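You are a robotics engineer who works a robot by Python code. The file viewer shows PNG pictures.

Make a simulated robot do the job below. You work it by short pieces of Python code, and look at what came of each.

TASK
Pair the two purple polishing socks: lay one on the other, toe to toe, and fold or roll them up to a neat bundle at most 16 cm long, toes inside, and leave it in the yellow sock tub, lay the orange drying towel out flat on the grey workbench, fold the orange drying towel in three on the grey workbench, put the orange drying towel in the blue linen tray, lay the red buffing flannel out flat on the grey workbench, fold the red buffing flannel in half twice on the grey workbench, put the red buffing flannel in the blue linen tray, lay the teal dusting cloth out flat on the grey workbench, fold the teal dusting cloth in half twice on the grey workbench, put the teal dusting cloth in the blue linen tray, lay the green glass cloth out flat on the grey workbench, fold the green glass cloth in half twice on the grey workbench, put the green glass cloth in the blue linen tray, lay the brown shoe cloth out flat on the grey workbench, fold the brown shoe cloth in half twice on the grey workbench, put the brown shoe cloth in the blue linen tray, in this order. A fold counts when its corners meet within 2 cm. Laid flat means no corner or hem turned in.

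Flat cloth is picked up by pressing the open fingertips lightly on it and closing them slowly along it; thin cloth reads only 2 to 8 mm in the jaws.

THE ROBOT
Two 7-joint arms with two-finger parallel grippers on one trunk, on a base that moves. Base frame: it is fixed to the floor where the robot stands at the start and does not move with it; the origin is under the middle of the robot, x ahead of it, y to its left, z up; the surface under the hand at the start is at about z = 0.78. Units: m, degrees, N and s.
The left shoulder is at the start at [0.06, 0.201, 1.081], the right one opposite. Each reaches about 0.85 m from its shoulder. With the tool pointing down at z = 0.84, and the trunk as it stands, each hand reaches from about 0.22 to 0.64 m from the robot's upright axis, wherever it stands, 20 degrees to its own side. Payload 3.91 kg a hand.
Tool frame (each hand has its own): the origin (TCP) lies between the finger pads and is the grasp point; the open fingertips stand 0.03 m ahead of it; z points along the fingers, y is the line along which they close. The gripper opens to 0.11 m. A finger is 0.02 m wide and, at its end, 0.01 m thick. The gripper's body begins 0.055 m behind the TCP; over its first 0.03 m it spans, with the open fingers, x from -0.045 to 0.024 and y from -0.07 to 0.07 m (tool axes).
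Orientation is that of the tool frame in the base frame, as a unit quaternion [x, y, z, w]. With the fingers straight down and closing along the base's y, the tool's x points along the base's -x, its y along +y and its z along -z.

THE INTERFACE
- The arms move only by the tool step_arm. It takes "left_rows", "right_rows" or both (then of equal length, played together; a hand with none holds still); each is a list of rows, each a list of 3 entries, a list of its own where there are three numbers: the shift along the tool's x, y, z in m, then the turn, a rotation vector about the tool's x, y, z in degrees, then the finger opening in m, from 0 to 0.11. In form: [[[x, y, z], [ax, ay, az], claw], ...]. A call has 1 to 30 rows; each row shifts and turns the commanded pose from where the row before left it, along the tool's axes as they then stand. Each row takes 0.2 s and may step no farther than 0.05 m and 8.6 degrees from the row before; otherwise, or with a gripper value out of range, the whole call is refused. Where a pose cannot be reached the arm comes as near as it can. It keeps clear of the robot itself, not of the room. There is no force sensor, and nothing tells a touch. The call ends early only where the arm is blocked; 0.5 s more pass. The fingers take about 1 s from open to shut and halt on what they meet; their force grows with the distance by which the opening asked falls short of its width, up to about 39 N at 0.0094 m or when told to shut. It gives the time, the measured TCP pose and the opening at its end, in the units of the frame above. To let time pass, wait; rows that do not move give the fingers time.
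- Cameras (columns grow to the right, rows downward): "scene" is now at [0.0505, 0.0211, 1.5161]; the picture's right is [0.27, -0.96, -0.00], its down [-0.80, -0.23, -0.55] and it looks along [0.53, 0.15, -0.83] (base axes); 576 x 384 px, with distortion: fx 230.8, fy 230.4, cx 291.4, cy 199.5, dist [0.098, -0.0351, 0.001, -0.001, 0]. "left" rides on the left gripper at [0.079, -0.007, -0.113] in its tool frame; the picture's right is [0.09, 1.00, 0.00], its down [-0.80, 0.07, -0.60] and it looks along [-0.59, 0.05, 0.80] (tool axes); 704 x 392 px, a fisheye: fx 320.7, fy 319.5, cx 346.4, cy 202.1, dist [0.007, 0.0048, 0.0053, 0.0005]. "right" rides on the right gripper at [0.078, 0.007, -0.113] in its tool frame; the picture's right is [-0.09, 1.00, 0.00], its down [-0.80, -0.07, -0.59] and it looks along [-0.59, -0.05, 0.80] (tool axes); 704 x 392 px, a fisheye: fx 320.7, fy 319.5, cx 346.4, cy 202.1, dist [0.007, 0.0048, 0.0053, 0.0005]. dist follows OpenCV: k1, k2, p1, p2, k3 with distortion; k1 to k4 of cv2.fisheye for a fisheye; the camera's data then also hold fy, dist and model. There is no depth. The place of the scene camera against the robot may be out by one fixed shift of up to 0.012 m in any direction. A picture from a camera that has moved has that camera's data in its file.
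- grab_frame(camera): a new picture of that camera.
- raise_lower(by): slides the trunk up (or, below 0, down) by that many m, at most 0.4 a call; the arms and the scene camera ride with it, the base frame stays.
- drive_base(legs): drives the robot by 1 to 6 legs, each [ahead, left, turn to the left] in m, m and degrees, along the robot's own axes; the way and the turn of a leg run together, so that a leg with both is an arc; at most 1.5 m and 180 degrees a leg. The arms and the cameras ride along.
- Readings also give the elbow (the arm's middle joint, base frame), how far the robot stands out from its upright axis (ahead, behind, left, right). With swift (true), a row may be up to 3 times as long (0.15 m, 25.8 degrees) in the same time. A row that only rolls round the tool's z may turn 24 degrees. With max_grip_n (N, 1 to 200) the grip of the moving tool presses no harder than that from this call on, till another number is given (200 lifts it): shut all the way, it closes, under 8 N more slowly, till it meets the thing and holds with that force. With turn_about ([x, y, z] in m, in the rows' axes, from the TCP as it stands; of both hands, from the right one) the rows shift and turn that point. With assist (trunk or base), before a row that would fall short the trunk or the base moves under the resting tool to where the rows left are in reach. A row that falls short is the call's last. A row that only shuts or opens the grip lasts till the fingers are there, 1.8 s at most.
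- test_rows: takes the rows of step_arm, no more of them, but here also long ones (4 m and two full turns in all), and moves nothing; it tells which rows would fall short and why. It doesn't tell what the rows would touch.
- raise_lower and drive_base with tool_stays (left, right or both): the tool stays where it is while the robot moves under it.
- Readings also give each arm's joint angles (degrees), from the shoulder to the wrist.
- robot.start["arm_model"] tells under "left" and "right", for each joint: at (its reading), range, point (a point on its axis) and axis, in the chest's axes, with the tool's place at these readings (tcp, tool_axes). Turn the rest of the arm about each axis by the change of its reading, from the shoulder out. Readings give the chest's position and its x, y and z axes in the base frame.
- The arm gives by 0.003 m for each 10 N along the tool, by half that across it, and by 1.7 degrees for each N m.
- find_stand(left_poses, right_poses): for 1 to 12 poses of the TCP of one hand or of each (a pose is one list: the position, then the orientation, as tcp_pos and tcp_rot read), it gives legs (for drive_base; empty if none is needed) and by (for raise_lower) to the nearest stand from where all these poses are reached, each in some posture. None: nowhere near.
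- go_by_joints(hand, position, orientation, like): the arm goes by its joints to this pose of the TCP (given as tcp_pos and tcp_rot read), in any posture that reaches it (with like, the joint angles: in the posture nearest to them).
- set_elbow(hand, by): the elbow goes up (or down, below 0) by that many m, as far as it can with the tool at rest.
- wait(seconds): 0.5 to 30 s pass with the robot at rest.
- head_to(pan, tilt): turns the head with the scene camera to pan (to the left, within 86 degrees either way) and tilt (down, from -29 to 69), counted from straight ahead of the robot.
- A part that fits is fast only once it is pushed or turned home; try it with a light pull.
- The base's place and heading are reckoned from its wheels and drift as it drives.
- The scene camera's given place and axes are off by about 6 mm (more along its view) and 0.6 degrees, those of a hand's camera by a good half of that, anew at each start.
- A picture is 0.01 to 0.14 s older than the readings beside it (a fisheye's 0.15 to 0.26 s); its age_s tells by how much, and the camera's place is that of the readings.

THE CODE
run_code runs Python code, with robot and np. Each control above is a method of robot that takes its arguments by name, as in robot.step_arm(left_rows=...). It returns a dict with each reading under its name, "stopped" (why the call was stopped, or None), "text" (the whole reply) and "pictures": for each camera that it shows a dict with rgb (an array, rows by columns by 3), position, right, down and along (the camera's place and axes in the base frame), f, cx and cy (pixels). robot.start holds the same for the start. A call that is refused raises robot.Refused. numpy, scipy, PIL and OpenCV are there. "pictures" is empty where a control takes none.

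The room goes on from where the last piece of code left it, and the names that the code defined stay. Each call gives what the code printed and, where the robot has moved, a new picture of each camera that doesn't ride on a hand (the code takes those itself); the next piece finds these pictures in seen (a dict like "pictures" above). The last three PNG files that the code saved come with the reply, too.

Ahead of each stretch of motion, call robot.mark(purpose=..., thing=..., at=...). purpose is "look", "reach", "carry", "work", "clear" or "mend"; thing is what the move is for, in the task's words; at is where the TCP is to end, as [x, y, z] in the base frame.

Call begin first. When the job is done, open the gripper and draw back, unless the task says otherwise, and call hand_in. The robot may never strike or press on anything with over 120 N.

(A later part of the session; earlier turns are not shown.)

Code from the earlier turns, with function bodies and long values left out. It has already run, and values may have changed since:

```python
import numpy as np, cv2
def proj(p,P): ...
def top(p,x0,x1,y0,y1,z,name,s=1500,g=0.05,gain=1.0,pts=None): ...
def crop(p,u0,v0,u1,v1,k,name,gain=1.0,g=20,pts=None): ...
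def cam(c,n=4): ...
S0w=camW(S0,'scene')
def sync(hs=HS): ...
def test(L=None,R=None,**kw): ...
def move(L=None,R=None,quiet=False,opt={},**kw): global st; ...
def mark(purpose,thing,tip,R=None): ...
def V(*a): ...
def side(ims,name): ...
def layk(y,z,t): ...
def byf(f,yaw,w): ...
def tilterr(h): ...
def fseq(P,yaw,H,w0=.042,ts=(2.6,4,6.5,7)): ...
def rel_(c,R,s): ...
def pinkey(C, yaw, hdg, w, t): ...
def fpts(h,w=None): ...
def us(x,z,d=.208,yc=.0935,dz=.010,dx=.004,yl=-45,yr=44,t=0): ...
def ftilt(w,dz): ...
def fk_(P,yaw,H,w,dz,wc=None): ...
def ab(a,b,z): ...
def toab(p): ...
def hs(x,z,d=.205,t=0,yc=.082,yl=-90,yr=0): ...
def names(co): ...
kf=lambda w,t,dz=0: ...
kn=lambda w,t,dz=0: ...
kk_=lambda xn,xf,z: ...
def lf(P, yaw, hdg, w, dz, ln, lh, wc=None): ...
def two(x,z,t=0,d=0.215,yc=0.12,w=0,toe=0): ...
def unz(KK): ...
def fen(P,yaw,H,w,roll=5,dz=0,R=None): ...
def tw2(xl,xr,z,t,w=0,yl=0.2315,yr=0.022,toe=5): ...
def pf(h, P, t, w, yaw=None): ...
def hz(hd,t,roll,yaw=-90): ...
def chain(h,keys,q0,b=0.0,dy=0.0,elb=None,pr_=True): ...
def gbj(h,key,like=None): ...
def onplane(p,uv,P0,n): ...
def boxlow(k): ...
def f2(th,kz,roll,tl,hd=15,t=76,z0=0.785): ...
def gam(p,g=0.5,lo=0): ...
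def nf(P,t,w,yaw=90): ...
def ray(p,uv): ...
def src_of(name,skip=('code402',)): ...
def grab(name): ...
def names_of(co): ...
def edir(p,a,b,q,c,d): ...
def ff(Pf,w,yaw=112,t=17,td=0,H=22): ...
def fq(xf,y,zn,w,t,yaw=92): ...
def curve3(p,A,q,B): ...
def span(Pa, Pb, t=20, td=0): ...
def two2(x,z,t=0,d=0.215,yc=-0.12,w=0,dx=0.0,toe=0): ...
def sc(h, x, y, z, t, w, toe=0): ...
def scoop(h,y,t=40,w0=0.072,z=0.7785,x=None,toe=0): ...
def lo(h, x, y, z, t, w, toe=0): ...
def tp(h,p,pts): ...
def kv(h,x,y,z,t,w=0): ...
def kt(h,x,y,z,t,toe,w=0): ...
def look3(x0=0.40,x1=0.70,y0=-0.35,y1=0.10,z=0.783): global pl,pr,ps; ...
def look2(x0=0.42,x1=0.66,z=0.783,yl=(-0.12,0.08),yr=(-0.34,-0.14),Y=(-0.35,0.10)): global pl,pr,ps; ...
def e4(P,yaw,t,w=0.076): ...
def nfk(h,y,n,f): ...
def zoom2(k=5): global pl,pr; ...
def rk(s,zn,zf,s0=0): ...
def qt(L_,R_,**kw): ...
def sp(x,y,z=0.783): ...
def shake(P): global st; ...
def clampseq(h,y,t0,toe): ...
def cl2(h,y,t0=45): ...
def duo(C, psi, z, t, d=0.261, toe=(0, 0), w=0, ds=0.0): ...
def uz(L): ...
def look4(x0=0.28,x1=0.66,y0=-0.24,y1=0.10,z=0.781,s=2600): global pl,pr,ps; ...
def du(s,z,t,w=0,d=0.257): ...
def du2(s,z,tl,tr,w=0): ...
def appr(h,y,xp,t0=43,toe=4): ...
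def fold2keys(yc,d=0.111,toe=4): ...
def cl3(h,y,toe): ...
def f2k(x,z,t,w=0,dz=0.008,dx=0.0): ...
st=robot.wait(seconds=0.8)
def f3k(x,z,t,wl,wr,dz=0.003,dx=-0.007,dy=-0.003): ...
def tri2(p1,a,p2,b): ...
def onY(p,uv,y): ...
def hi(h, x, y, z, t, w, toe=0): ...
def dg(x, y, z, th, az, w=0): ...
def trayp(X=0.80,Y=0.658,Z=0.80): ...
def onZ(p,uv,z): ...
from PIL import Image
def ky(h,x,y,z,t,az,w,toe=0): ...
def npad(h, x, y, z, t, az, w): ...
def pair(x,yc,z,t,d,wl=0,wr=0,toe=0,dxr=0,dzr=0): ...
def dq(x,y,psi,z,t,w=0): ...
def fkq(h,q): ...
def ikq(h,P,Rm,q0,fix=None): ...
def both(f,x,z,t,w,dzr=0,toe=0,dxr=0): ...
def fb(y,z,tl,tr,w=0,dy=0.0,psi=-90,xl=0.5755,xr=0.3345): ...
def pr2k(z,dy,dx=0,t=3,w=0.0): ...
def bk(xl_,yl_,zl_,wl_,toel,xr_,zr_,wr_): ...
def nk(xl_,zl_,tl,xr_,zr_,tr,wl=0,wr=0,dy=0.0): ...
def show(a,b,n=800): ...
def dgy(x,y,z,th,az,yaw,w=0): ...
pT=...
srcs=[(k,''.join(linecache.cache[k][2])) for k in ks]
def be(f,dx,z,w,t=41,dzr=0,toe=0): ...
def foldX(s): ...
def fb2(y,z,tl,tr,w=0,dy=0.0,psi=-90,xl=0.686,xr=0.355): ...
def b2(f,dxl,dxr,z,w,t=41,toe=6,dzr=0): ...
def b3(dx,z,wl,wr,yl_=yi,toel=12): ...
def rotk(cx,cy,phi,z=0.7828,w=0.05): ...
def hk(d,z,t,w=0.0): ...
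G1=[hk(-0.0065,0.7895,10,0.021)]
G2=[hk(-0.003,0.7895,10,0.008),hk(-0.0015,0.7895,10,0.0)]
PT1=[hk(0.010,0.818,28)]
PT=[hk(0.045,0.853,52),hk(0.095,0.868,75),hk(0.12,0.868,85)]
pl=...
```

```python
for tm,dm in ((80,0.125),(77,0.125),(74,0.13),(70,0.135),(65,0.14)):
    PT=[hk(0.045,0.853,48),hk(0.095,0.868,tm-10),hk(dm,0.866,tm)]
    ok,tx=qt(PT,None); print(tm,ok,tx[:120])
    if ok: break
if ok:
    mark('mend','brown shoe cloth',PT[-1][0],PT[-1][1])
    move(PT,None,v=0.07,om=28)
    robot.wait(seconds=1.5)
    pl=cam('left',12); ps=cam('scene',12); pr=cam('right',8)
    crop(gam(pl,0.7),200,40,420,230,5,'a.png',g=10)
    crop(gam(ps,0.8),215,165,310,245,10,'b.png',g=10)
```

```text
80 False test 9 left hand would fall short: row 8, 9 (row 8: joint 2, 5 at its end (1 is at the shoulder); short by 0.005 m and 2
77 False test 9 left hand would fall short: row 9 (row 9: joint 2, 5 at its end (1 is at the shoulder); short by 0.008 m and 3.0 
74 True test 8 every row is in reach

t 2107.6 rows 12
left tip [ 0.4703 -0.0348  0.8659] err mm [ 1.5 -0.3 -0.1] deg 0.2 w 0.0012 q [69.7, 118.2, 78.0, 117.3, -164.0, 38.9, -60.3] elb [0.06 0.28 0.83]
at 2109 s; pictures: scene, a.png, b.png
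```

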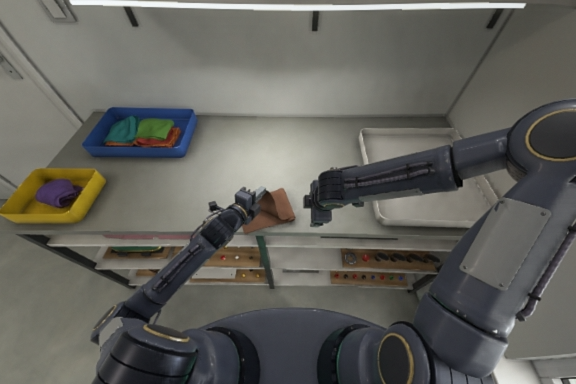

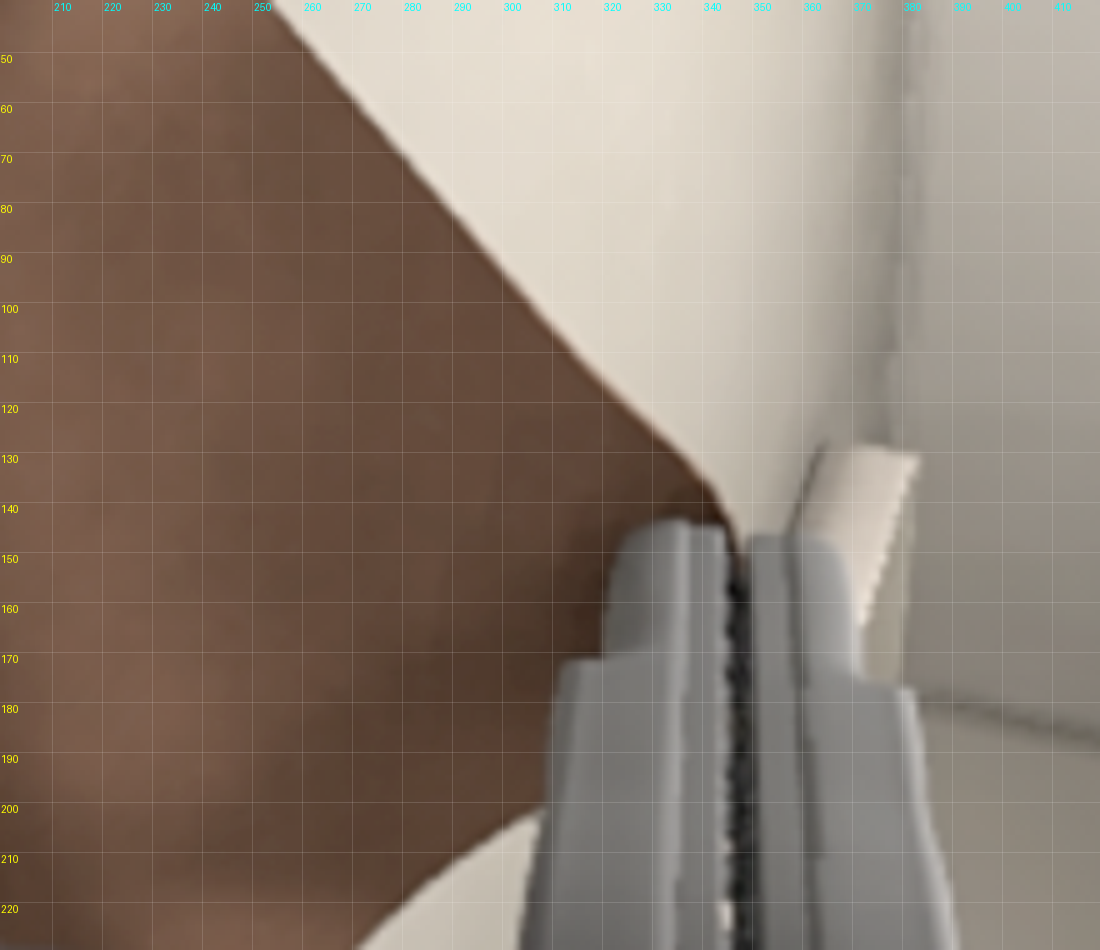

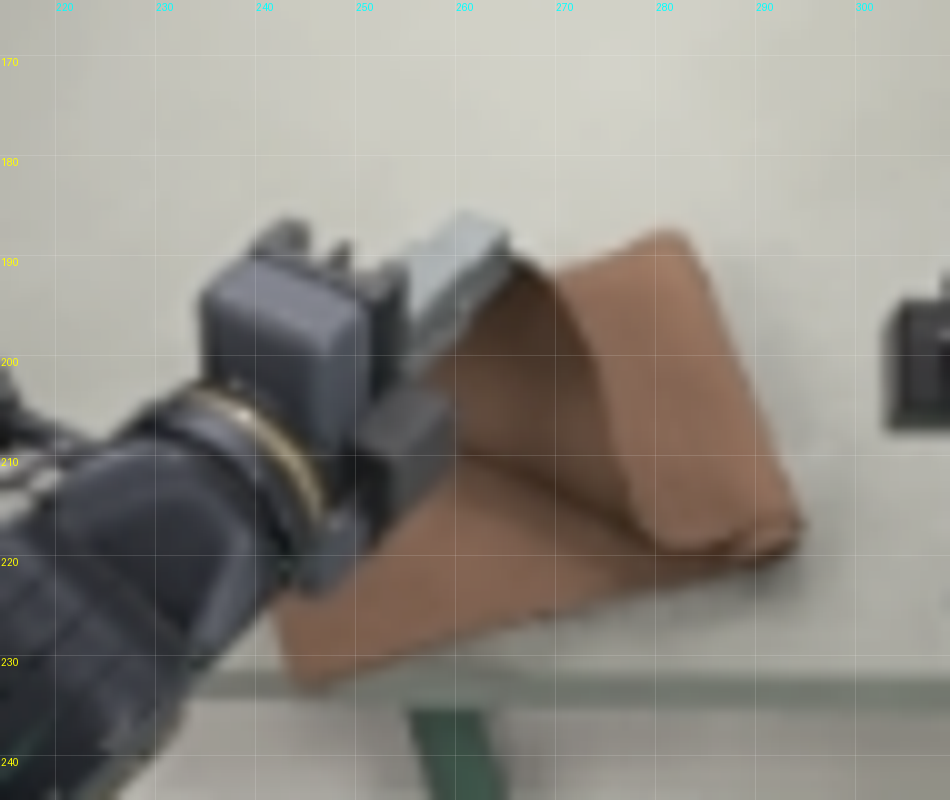

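```python
RT=[hk(0.092,0.866,62),hk(0.045,0.85,46),hk(0.012,0.818,36),hk(-0.002,0.799,32)]
RO=[hk(-0.003,0.799,32,0.010),hk(-0.016,0.798,32,0.012),hk(-0.028,0.801,30,0.014),hk(-0.02,0.83,22,0.03)]
if test(RT+RO,None):
    mark('mend','brown shoe cloth',RT[-1][0],RT[-1][1])
    move(RT,None,v=0.07,om=28)
    mark('clear','brown shoe cloth',RO[-1][0],RO[-1][1])
    move(RO,None,v=0.04)
    robot.wait(seconds=0.8)
    pl=cam('left',20); ps=cam('scene',12)
    uu,vv=np.ravel(proj(pl,V(0.342,0.029,0.785)))
    crop(gam(pl,0.7),int(uu)-25,int(vv)-45,int(uu)+65,int(vv)+45,10,'a.png',g=5)
    top(gam(pl,0.7),0.32,0.44,-0.04,0.08,0.783,'b.png',s=7000,g=0.01)
```

```text
test 12 every row is in reach
t 2112.7 rows 13
left tip [0.3514 0.0256 0.7987] err mm [ 0.1  0.2 -0.3] deg 0.2 w 0.0012 q [64.6, 91.1, 73.0, 127.7, -130.1, 70.2, -50.2] elb [0.1  0.36 0.97]
t 2115.7 rows 10
left tip [0.3348 0.0333 0.8294] err mm [-0.4 -0.3 -0.6] deg 0.1 w 0.0303 q [58.8, 85.0, 79.4, 126.4, -114.3, 80.1, -49.8] elb [0.13 0.36 1.01]
at 2117 s; pictures: scene, a.png, b.png
```

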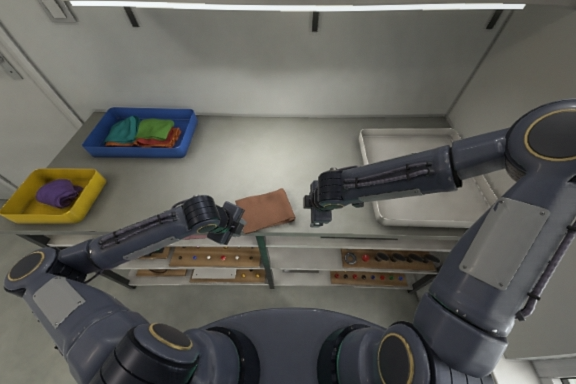

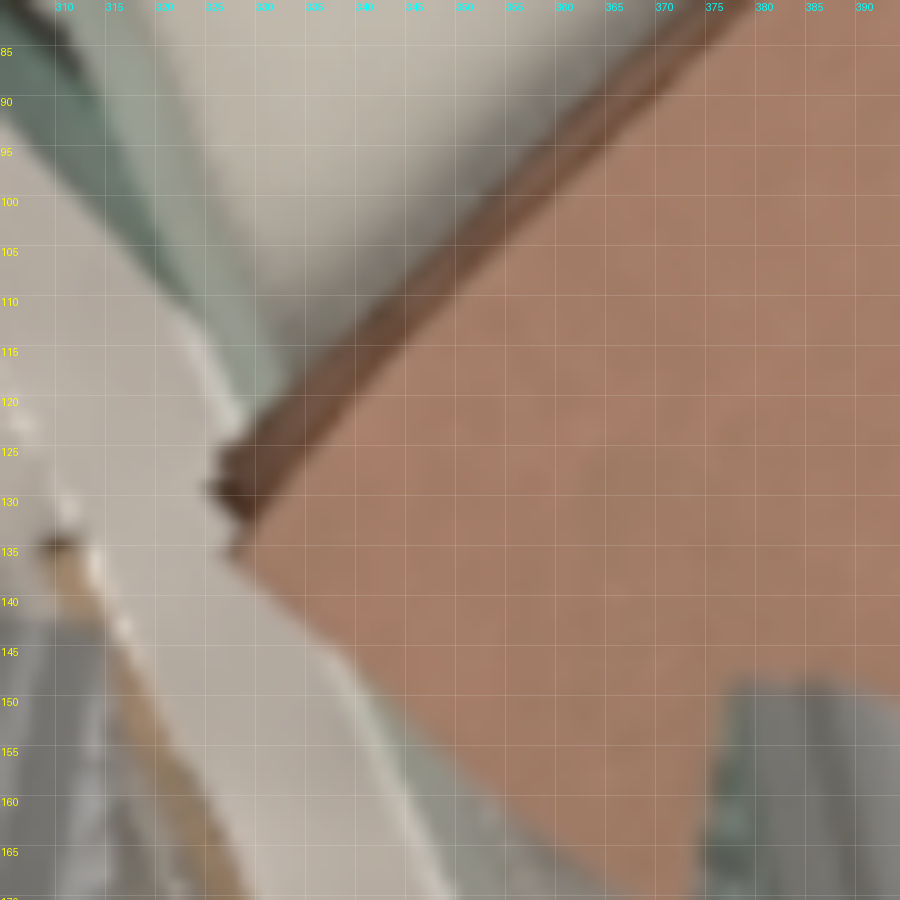

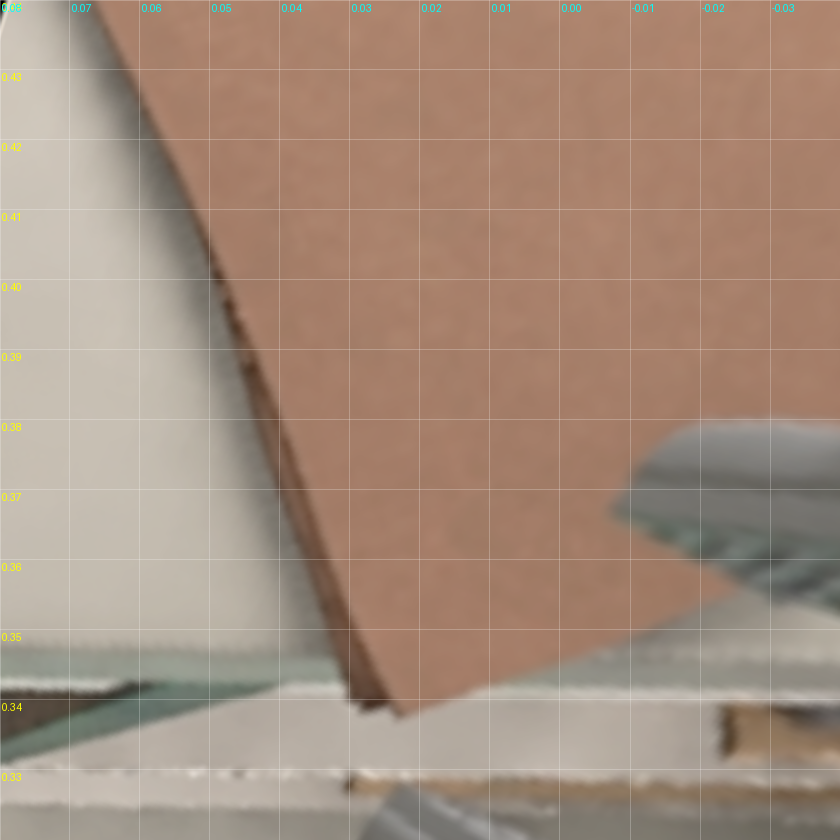

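```python
AR=[npad('r',0.40,-0.14,0.86,16,10,0.03),npad('r',0.424,-0.088,0.815,15,16,0.01)]
AL=[ky('l',0.335,0.04,0.84,26,-14,0.06,3),ky('l',0.335,0.045,0.845,30,0,0.085,6)]
B=[npad('r',0.424,-0.088,0.784,15,16,0.01)]
C=[npad('r',0.398,-0.098,0.784,15,-2,0.01)]
D=[npad('r',0.398,-0.098,0.815,16,-2,0.02),kt('r',0.36,-0.115,0.85,28,6,0.09)]
if test(AL+[AL[-1]]*4,AR+B+C+D):
    mark('carry','brown shoe cloth',C[-1][0],C[-1][1])
    move(AL,AR,v=0.12,quiet=True); move(None,B,v=0.035,quiet=True); move(None,C,v=0.04,om=25)
    mark('reach','brown shoe cloth',D[-1][0],D[-1][1])
    move(None,D,v=0.10)
    robot.wait(seconds=0.8)
    pl=cam('left',12); ps=cam('scene',8); pr=cam('right',12)
    side([top(gam(pl,0.8),0.30,0.54,-0.19,0.08,0.783,None,s=3000,g=0.02),top(gam(pr,0.7),0.30,0.54,-0.19,0.08,0.783,None,s=3000,g=0.02)],'b.png')
```

```text
test 14 every row is in reach
t 2121.9 rows 5
right tip [ 0.4109 -0.1003  0.7891] err mm [-1.6 -1.8  1.3] deg 0.2 w 0.0105 q [-3.9, 69.6, 31.6, 92.6, -85.5, 52.7, -1.4] elb [ 0.28 -0.34  1.2 ]
t 2123.6 rows 7
right tip [ 0.3602 -0.1167  0.8504] err mm [ 0.2 -1.7  0.4] deg 0.2 w 0.0897 q [-3.7, 55.5, 32.3, 117.5, -106.8, 48.8, 24.6] elb [ 0.25 -0.37  1.27]
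at 2124 s; pictures: scene, b.png
```

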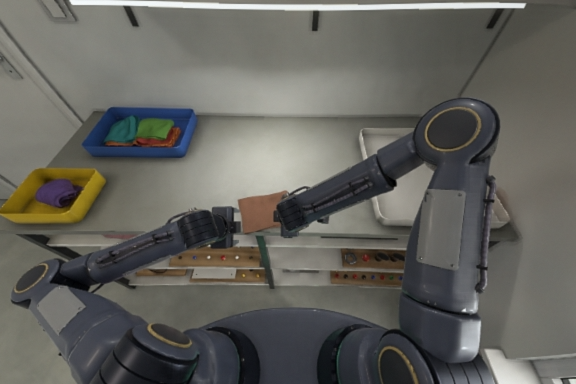

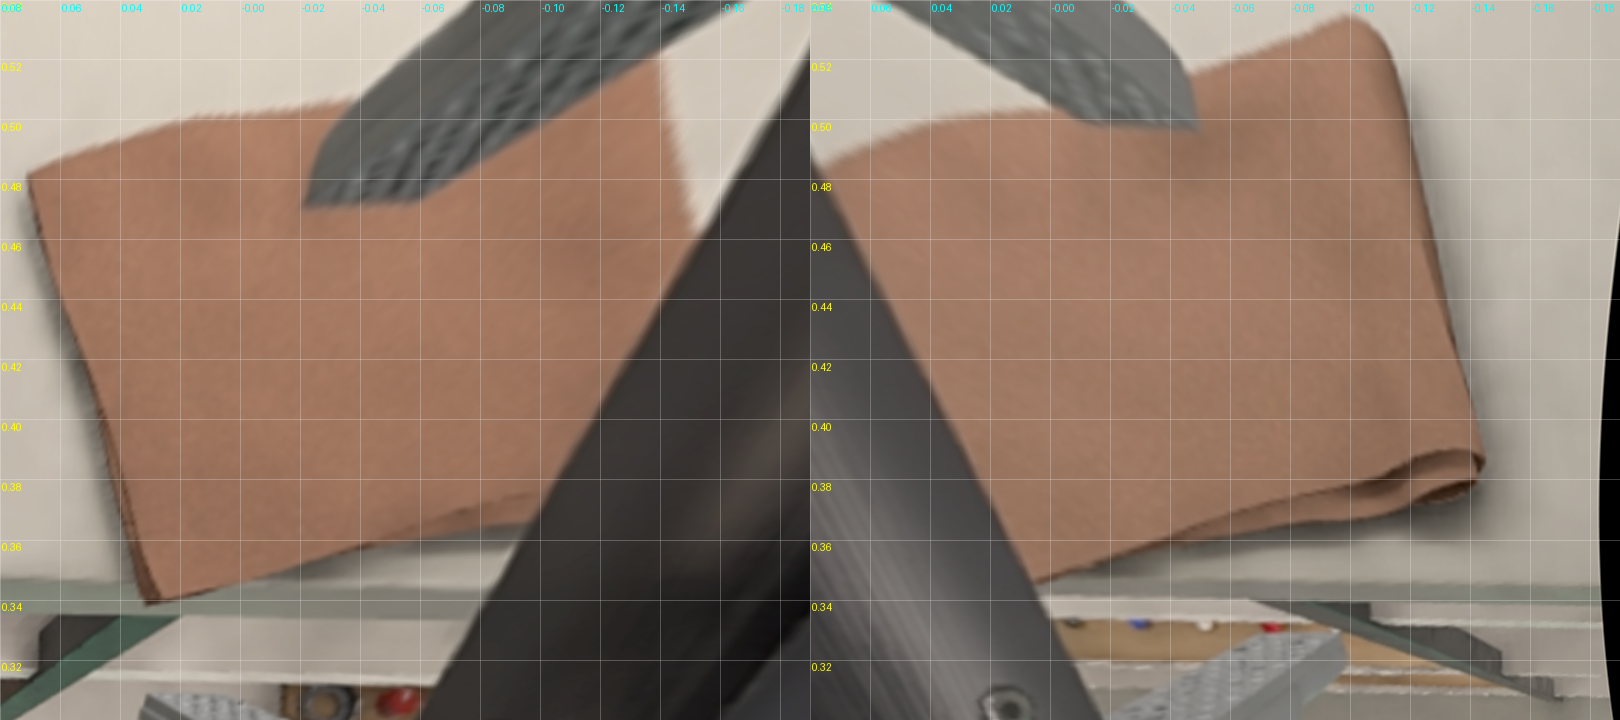

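```python
t=41
def hb(xl_,yl_,xr_,yr_,z,wl,wr,tt=41): return [hi('l',xl_,yl_,z,tt,wl,6),hi('r',xr_,yr_,z,tt,wr,6)]
A=[hb(0.383,0.018,0.41,-0.105,0.84,0.09,0.105,37),hb(0.383,0.015,0.413,-0.103,0.812,0.09,0.108)]
B=[hb(0.383,0.015,0.413,-0.103,0.7845,0.09,0.108)]
C=[hb(0.360,0.013,0.357,-0.109,0.7845,0.09,0.108)]
yl,yr=0.016,-0.117; eL,eR=0.3465,0.345
D=[[lo('l',eL-0.052,yl,0.742,t,0.096,6),lo('r',eR-0.06,yr,0.738,t,0.108,6)]]
if test(*uz(A+B+C+D)):
    a,b=uz(C); mark('carry','brown shoe cloth',a[-1][0],a[-1][1])
    move(*uz(A),v=0.10,quiet=True); move(*uz(B),v=0.035); move(*uz(C),v=0.04,quiet=True); move(*uz(D),v=0.05)
    robot.wait(seconds=0.5)
    pl=cam('left',8); pr=cam('right',8)
    side([crop(gam(pl,0.7),240,60,480,250,3.3,None,g=20),crop(gam(pr,0.6),220,60,460,250,3.3,None,g=20)],'a.png')
    side([top(gam(pl,0.8),0.29,0.45,-0.06,0.08,0.783,None,s=4000,g=0.02),top(gam(pr,0.7),0.29,0.45,-0.19,-0.05,0.783,None,s=4000,g=0.02)],'b.png')
```

```text
test 7 left hand would fall short: row 5 (row 5: joint 5 at its end (1 is at the shoulder); short by 0.009 m and 0.0 degrees; another posture of the arm reaches the last pose; with assist the robot looks for a place from which the rows are in reach)
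at 2124 s; pictures: scene
```

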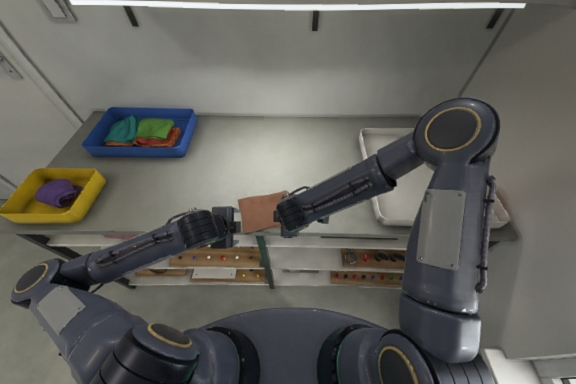

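```python
a,b=uz(C); mark('reach','brown shoe cloth',a[-1][0],a[-1][1])
r=robot.set_elbow(hand='left',by=0.16); st.update(r); print(r['stopped'],r['left_elbow'],r['left_joint angles']); sync()
if test(*uz(A+B+C+D)):
    move(*uz(A),v=0.10,quiet=True); move(*uz(B),v=0.035)
    mark('carry','brown shoe cloth',a[-1][0],a[-1][1])
    move(*uz(C),v=0.04,quiet=True); move(*uz(D),v=0.05)
    robot.wait(seconds=0.5)
    pl=cam('left',8); pr=cam('right',8)
    side([crop(gam(pl,0.7),240,60,480,250,3.3,None,g=20),crop(gam(pr,0.6),220,60,460,250,3.3,None,g=20)],'a.png')
    side([top(gam(pl,0.8),0.29,0.45,-0.06,0.08,0.783,None,s=4000,g=0.02),top(gam(pr,0.7),0.29,0.45,-0.19,-0.05,0.783,None,s=4000,g=0.02)],'b.png')
```

```text
None [0.0519, 0.5845, 1.1452] [52.9, 62.2, 62.8, 134.1, -124.1, 60.6, -3.1]
test 7 every row is in reach
t 2128.8 rows 6
left tip [0.349  0.015  0.7567] err mm [-0.   0.   1.8] deg 0.2 w 0.0897 q [51.2, 83.8, 45.2, 129.6, -162.9, 67.8, 8.6] elb [0.17 0.33 1.03]
right tip [ 0.3731 -0.1017  0.7513] err mm [0.9 1.3 2.2] deg 0.6 w 0.1056 q [-5.3, 78.0, 22.4, 113.9, -143.6, 63.3, 50.4] elb [ 0.3  -0.32  1.16]
t 2132.3 rows 4
left tip [0.3323 0.0157 0.774 ] err mm [ 1.5 -0.3  0.5] deg 0.8 w 0.0957 q [51.4, 80.9, 47.4, 134.6, -159.5, 70.4, 9.1] elb [0.17 0.34 1.04]
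right tip [ 0.3241 -0.1165  0.7744] err mm [-1.6  0.5  1. ] deg 0.5 w 0.1056 q [-6.2, 74.6, 24.5, 125.0, -142.4, 70.4, 54.9] elb [ 0.29 -0.32  1.17]
at 2133 s; pictures: scene, a.png, b.png
```

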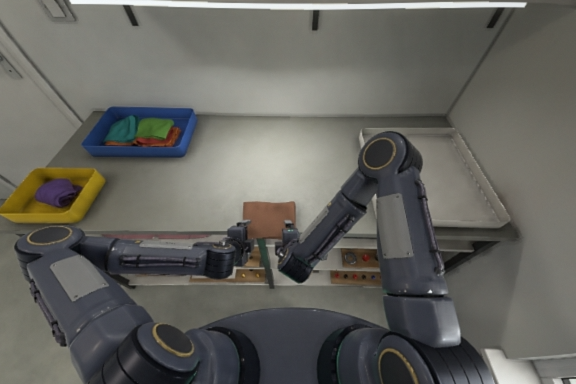

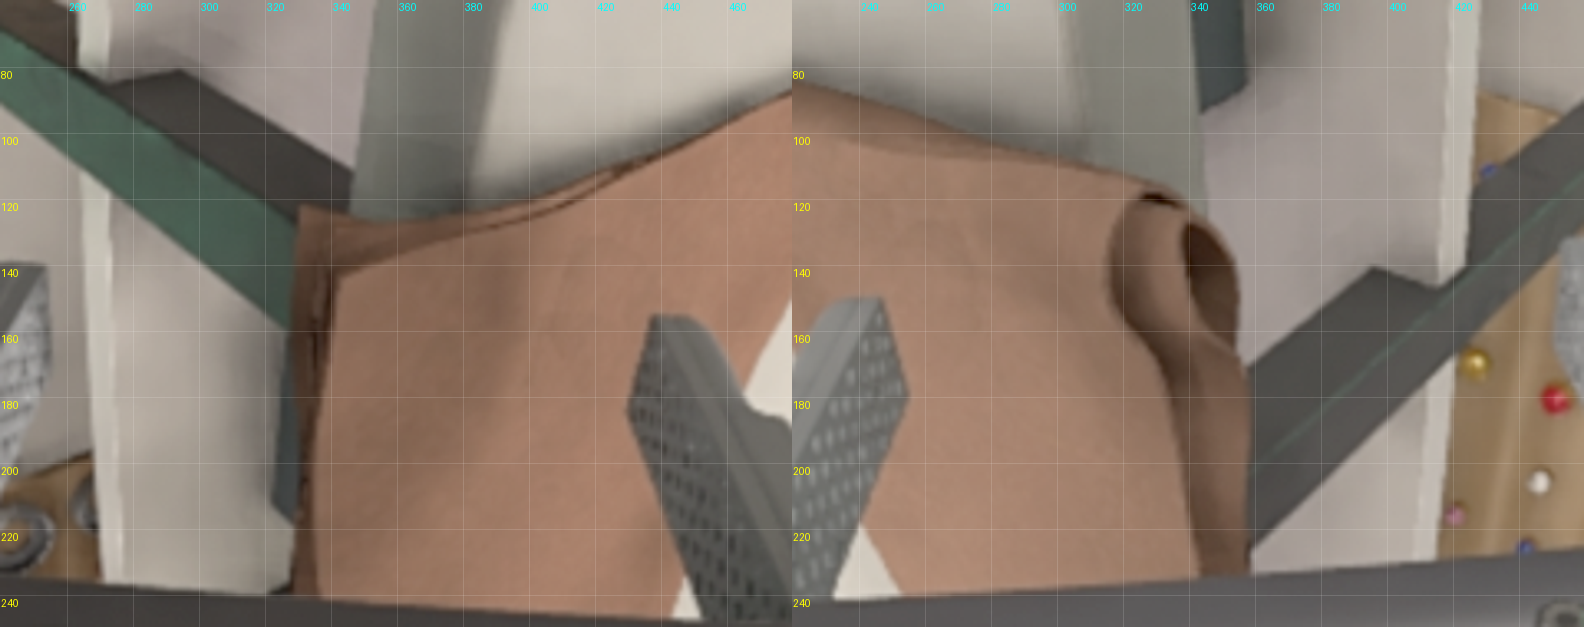

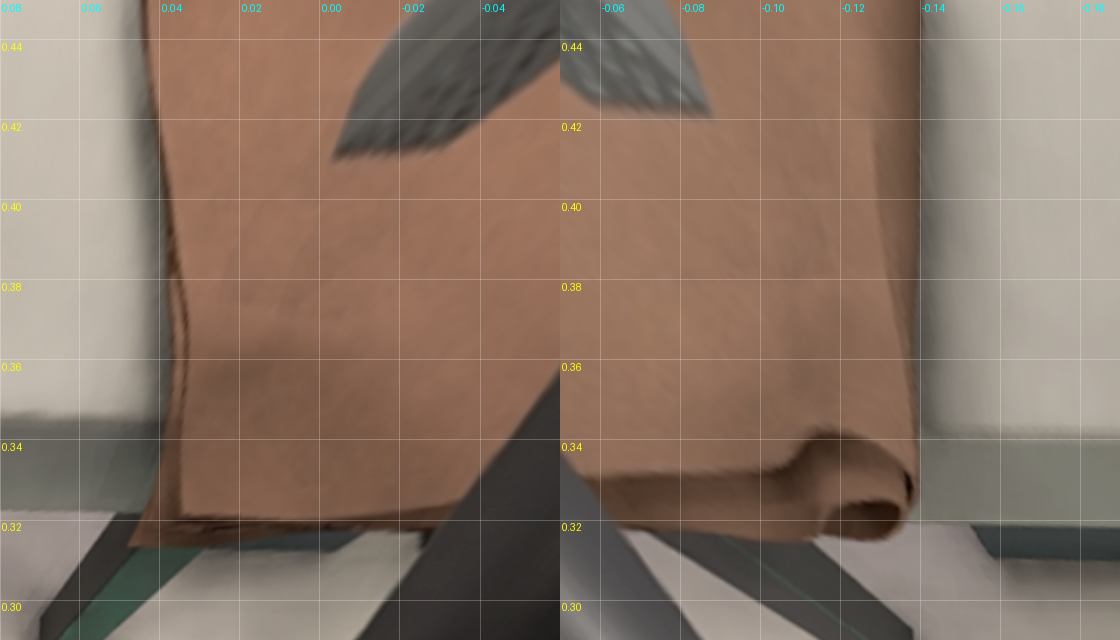

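```python
look4(0.25,0.55,-0.20,0.10,0.781,2400)
print(st['text'][:3000])
```

```text
time_s: 2132.3
left_tcp_pos: [0.2738, 0.2777, 0.7968]
left_tcp_rot: [0.627, 0.698, 0.227, 0.263]
left_width: 0.0957
left_joint angles: [51.4, 80.9, 47.4, 134.6, -159.5, 70.4, 9.1]
left_elbow: [0.0816, 0.575, 1.0399]
right_tcp_pos: [0.2851, 0.1392, 0.7968]
right_tcp_rot: [0.72, -0.596, 0.192, -0.3]
right_width: 0.1056
right_joint angles: [-6.2, 74.6, 24.5, 125.0, -142.4, 70.4, 54.9]
right_elbow: [0.304, -0.0641, 1.1732]
left joints allow a turn about the tool's z of: [210.0, -200.0]
right joints allow a turn about the tool's z of: [170.0, -300.0]
trunk travel left (down, up): [-0.524, 0.066]
robot x, y, heading: [-0.1096, 0.0708, 9.1]
stands out: [0.474, 0.287, 0.538, 0.287]
chest position: [-0.1064, 0.0735, 1.0775]
chest axes: [[0.9873, 0.1586, -0.0019], [-0.1586, 0.9873, -0.0008], [0.0018, 0.0011, 1.0]]
head pan, tilt: [-0.1, 54.1]
at 2133 s; pictures: a.png, b.png, c.png
```

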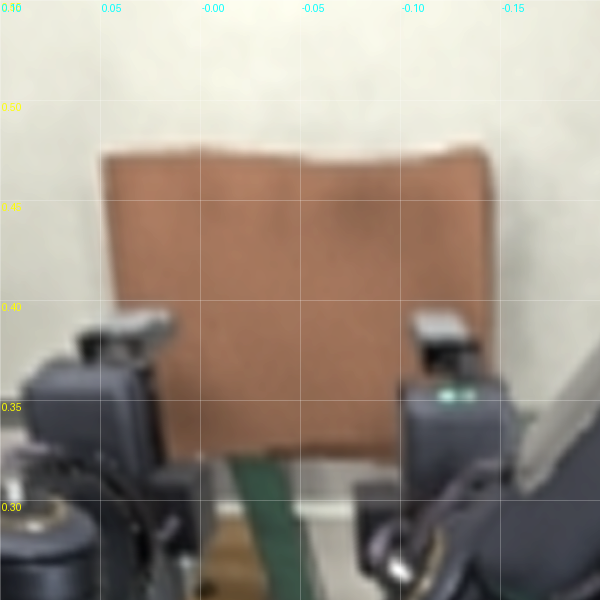

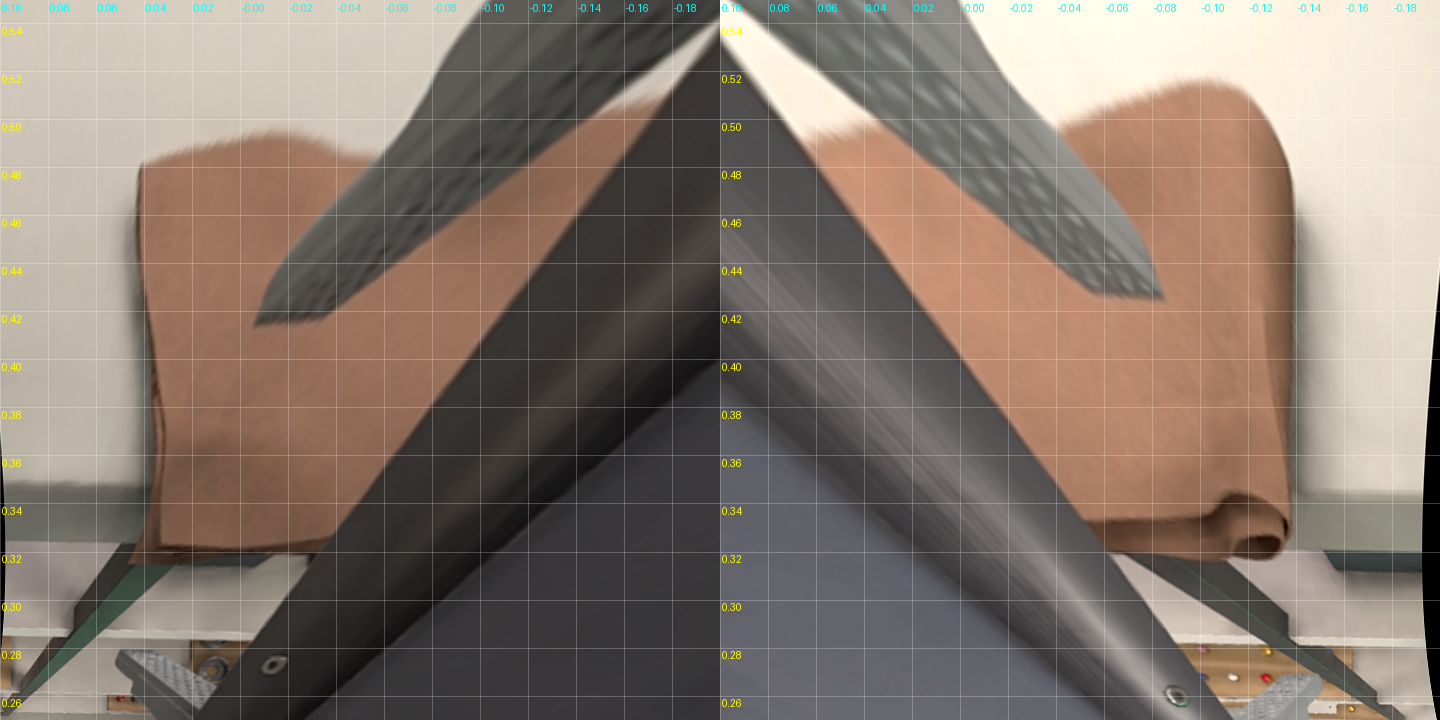

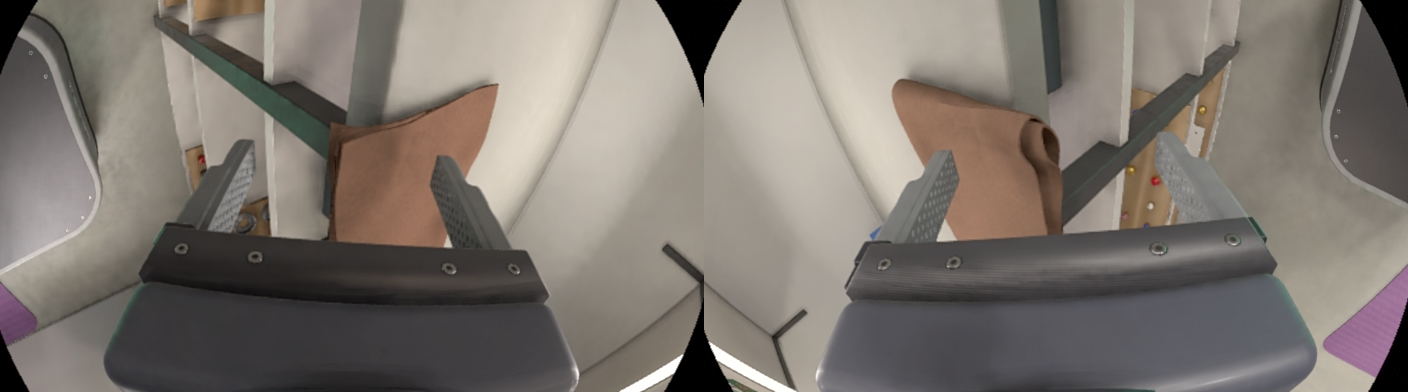

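```python
import re
for i,(n,s) in enumerate(srcs):
    for ln in s.split('\n'):
        if ('drive_to(' in ln or 'drive_base(' in ln) and 'def ' not in ln:
            print(i,ln.strip()[:170])
Image.fromarray(ps['rgb'].astype(np.uint8)).resize((1152,768),Image.LANCZOS).save('a.png')
crop(pl,300,90,400,190,8,'b.png',g=0.7)
```

```text
7 st=robot.drive_base(legs=[[-0.015,0.22,7.7]])
105 st=robot.drive_base(legs=[[float(dx),float(dy),0.0]],**kw); print('stopped',st['stopped'],'t',st['time_s'])
121 st=robot.drive_base(legs=[[float(dv[0]),float(dv[1]),0.0]],**kw); print('stopped',st['stopped'],'t',st['time_s'],'base',np.round(base(),4))
121 mark('reach','red buffing flannel',V(.405,-.612,.885),KR[-1][1]); drive_to(.07)
318 drive_to(0.28); sync(); print(base()); report()
320 drive_to(0.12); sync(); print(base())
359 drive_to(0.17,xb=-0.165); sync()
386 drive_to(0.25,xb=0.008); sync()
442 drive_to(-0.18,xb=0.006); sync()
443 drive_to(-0.295,xb=0.004); sync()
454 drive_to(-0.12,xb=-0.09); sync()
587 r=drive_to(0.30,xb=0.006); sync()
595 r=drive_to(-0.33,xb=0.005); sync()
608 r=drive_to(-0.1235,xb=-0.093); sync()
658 drive_to(0.17,xb=0.006); sync()
670 r=drive_to(-0.33,xb=0.0); sync()
Traceback (most recent call last):
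  File "code731", line 7, in <module>
    crop(pl,300,90,400,190,8,'b.png',g=0.7)
    ~~~~^^^^^^^^^^^^^^^^^^^^^^^^^^^^^^^^^^^
TypeError: 'float' object cannot be interpreted as an integer
at 2133 s; pictures: a.png
```

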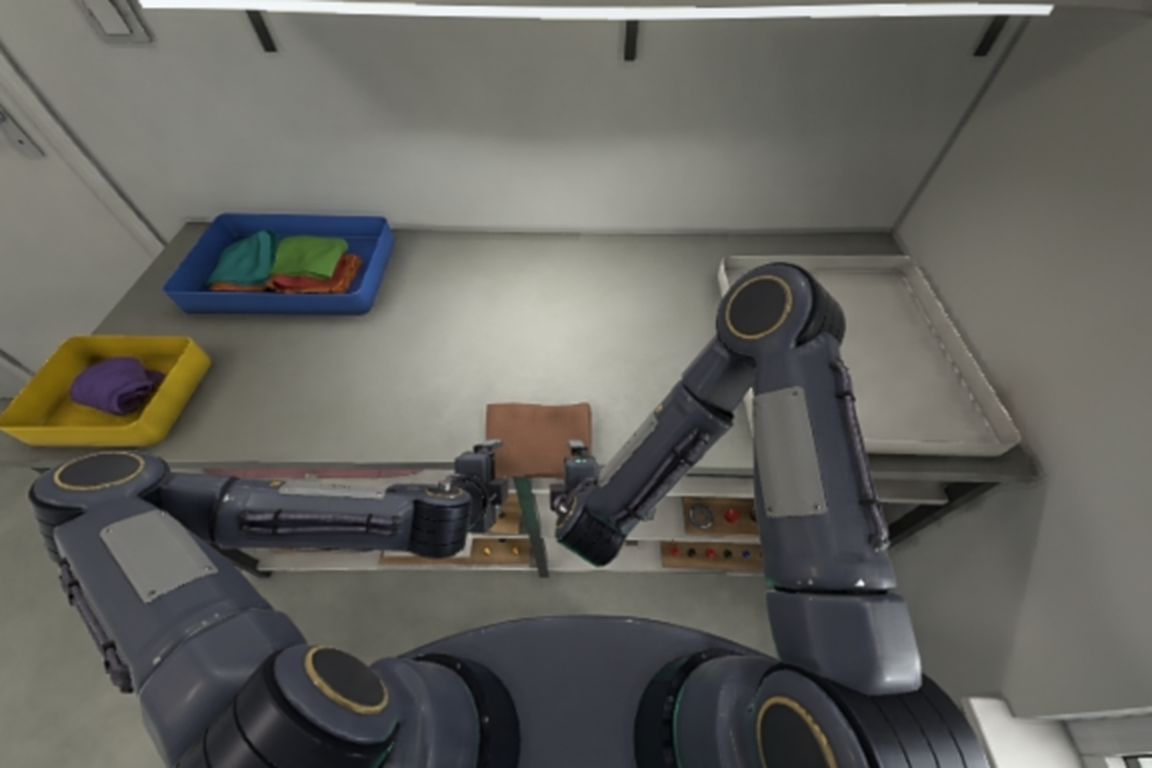

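```python
for i,(n,s) in enumerate(srcs):
    for ln in s.split('\n'):
        if ('head_to(' in ln) and 'def ' not in ln:
            print(i,ln.strip()[:170])
p0=robot.start['pictures']
print(p0.keys())
side([Image.fromarray(p0[k]['rgb'].astype(np.uint8)) for k in p0],'a.png')
Image.fromarray(p0['scene']['rgb'].astype(np.uint8)).resize((1152,768),Image.LANCZOS).save('b.png')
# other stored scene pictures
L=[(k,v) for k,v in globals().items() if isinstance(v,dict) and 'rgb' in v and getattr(v['rgb'],'shape',(0,0))[1]==576]
for k,v in L: print(k,np.round(v['position'],2),np.round(v['along'],2))
```

```text
7 st=robot.head_to(pan=0,tilt=56.5)
442 st=robot.head_to(pan=-28,tilt=52)
454 st=robot.head_to(pan=0,tilt=54)
dict_keys(['scene', 'right', 'left'])
S0 [0.05 0.02 1.52] [ 0.53  0.15 -0.83]
S1 [ 0.07 -0.01  1.5 ] [ 0.55 -0.01 -0.84]
S0w [ 0.06 -0.21  1.5 ] [ 0.54  0.06 -0.84]
S3 [ 0.07 -0.    1.5 ] [ 0.55 -0.01 -0.84]
S4 [ 0.07 -0.    1.5 ] [ 0.55 -0.01 -0.84]
S6 [ 0.07 -0.    1.5 ] [ 0.55 -0.01 -0.84]
S7 [ 0.07 -0.    1.5 ] [ 0.55 -0.01 -0.84]
S8 [ 0.07 -0.01  1.5 ] [ 0.55 -0.01 -0.84]
ps [-0.03 -0.13  1.5 ] [ 0.58 -0.   -0.81]
SB [ 0.07 -0.    1.5 ] [ 0.54 -0.01 -0.84]
ps0 [0.07 0.07 1.5 ] [ 0.55 -0.   -0.84]
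pT [0.08 0.16 1.5 ] [ 0.58  0.   -0.81]
at 2133 s; pictures: a.png, b.png
```

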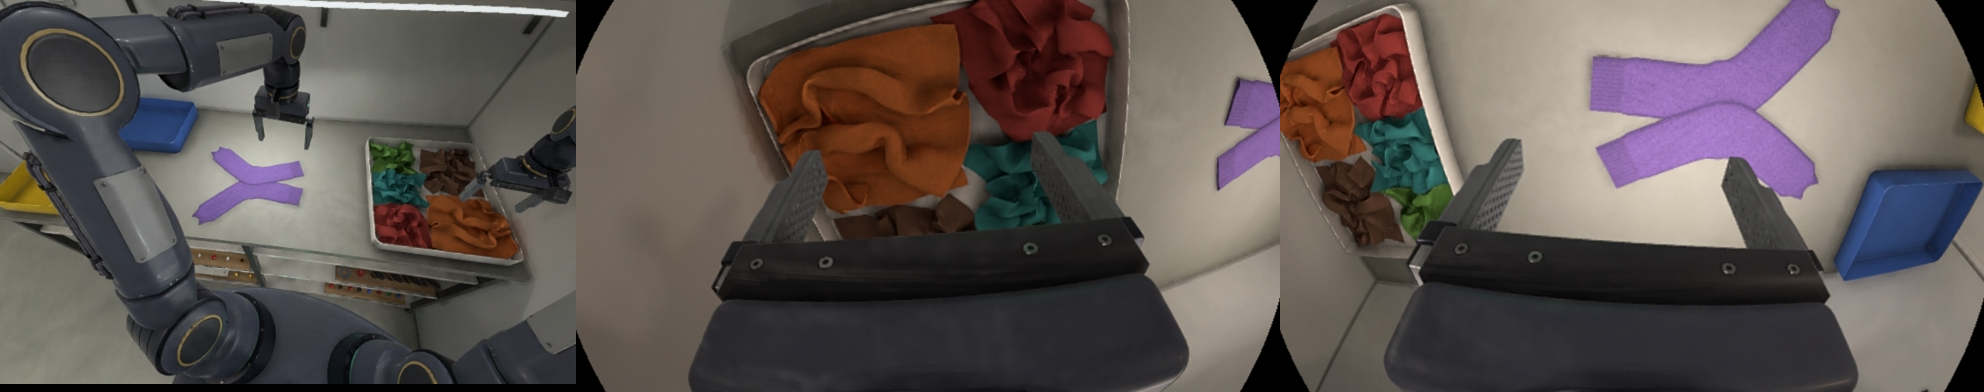

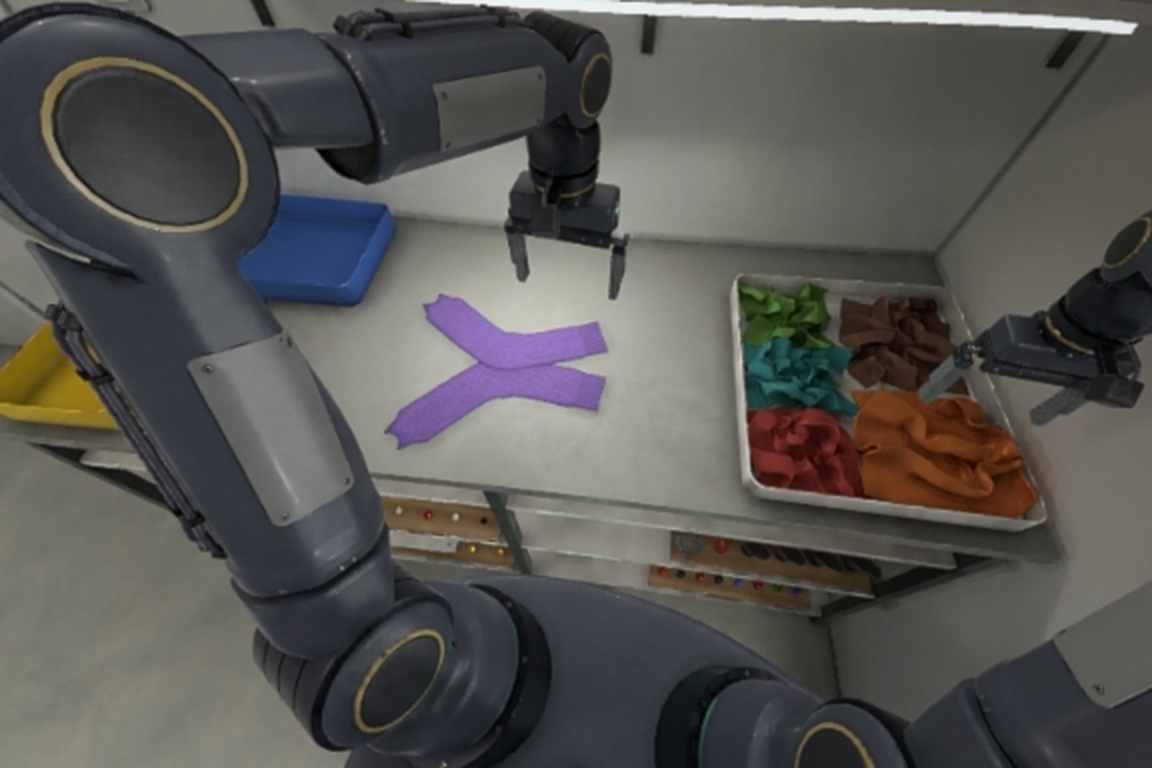

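```python
a=top(S0w,-0.6,1.4,-0.4,2.0,0.0,None,s=300,g=0.2,gain=1.3)
b=top(ps,-0.6,1.4,-0.4,2.0,0.0,None,s=300,g=0.2,gain=1.3)
c=top(pT,-0.6,1.4,-0.4,2.0,0.0,None,s=300,g=0.2,gain=1.3)
side([a,b,c],'a.png')
Image.fromarray(pT['rgb'].astype(np.uint8)).resize((1152,768),Image.LANCZOS).save('b.png')
crop(gam(pl,0.7),300,90,400,190,8,'c.png')
```

```text
at 2133 s; pictures: b.png, c.png
```

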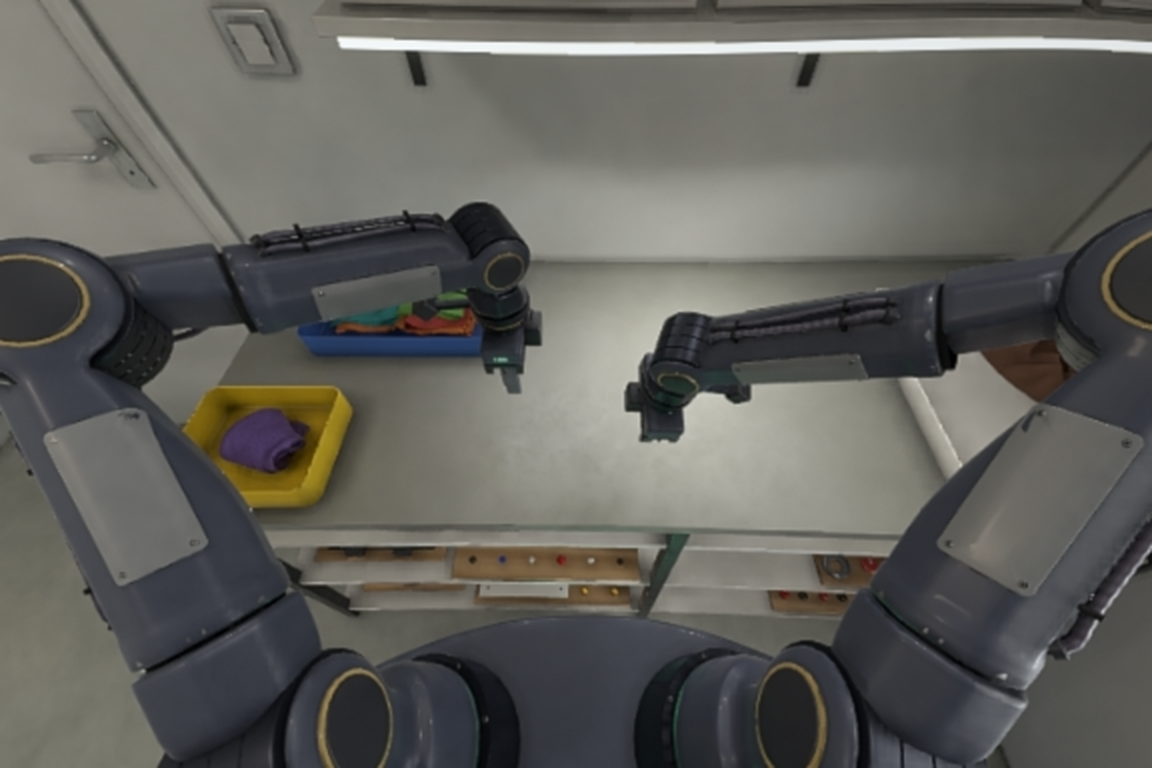

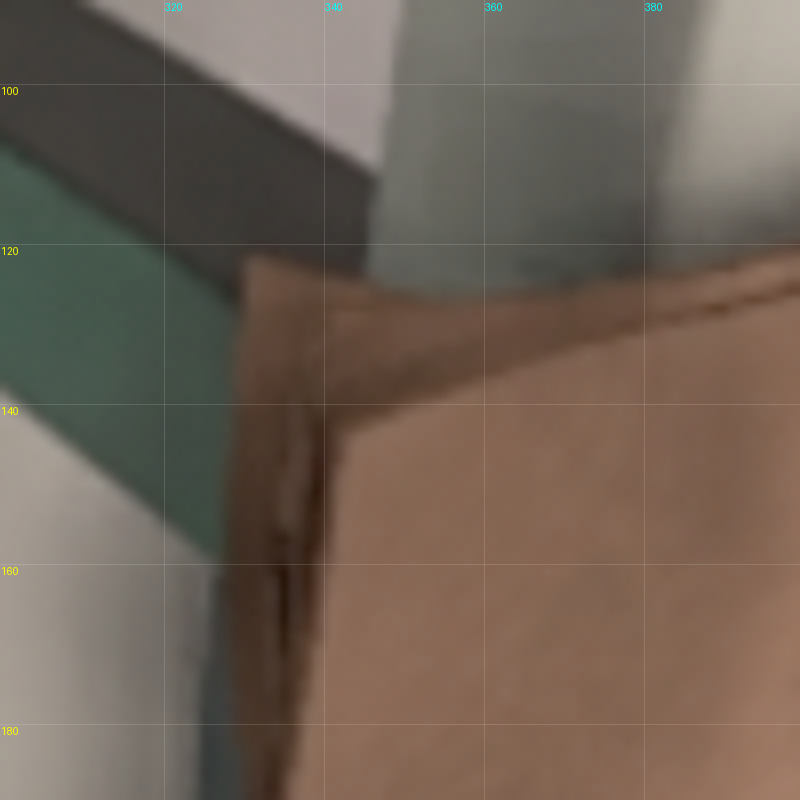

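```python
side([a.resize((600,500)),b.resize((600,500)),c.resize((600,500))],'a.png')
for uv in [(0,383),(0,300),(0,240),(20,230),(40,330),(100,383)]:
    print(uv,np.round(onZ(S0w,uv,0),2),np.round(onZ(ps,uv,0),2),np.round(onZ(pT,uv,0),2))
print(a.size)
```

```text
(0, 383) [-0.2  1.2 -0. ] [-0.07  1.29 -0.  ] [0.04 1.58 0.  ]
(0, 300) [0.16 1.48 0.  ] [0.32 1.54 0.  ] [0.43 1.84 0.  ]
(0, 240) [0.49 1.76 0.  ] [0.7 1.8 0. ] [0.81 2.1  0.  ]
(20, 230) [0.58 1.68 0.  ] [0.78 1.72 0.  ] [0.88 2.02 0.  ]
(40, 330) [0.04 1.15 0.  ] [ 0.17  1.22 -0.  ] [0.27 1.52 0.  ]
(100, 383) [-0.14  0.71  0.  ] [-0.06  0.8   0.  ] [0.04 1.09 0.  ]
(720, 600)
at 2133 s; pictures: a.png
```

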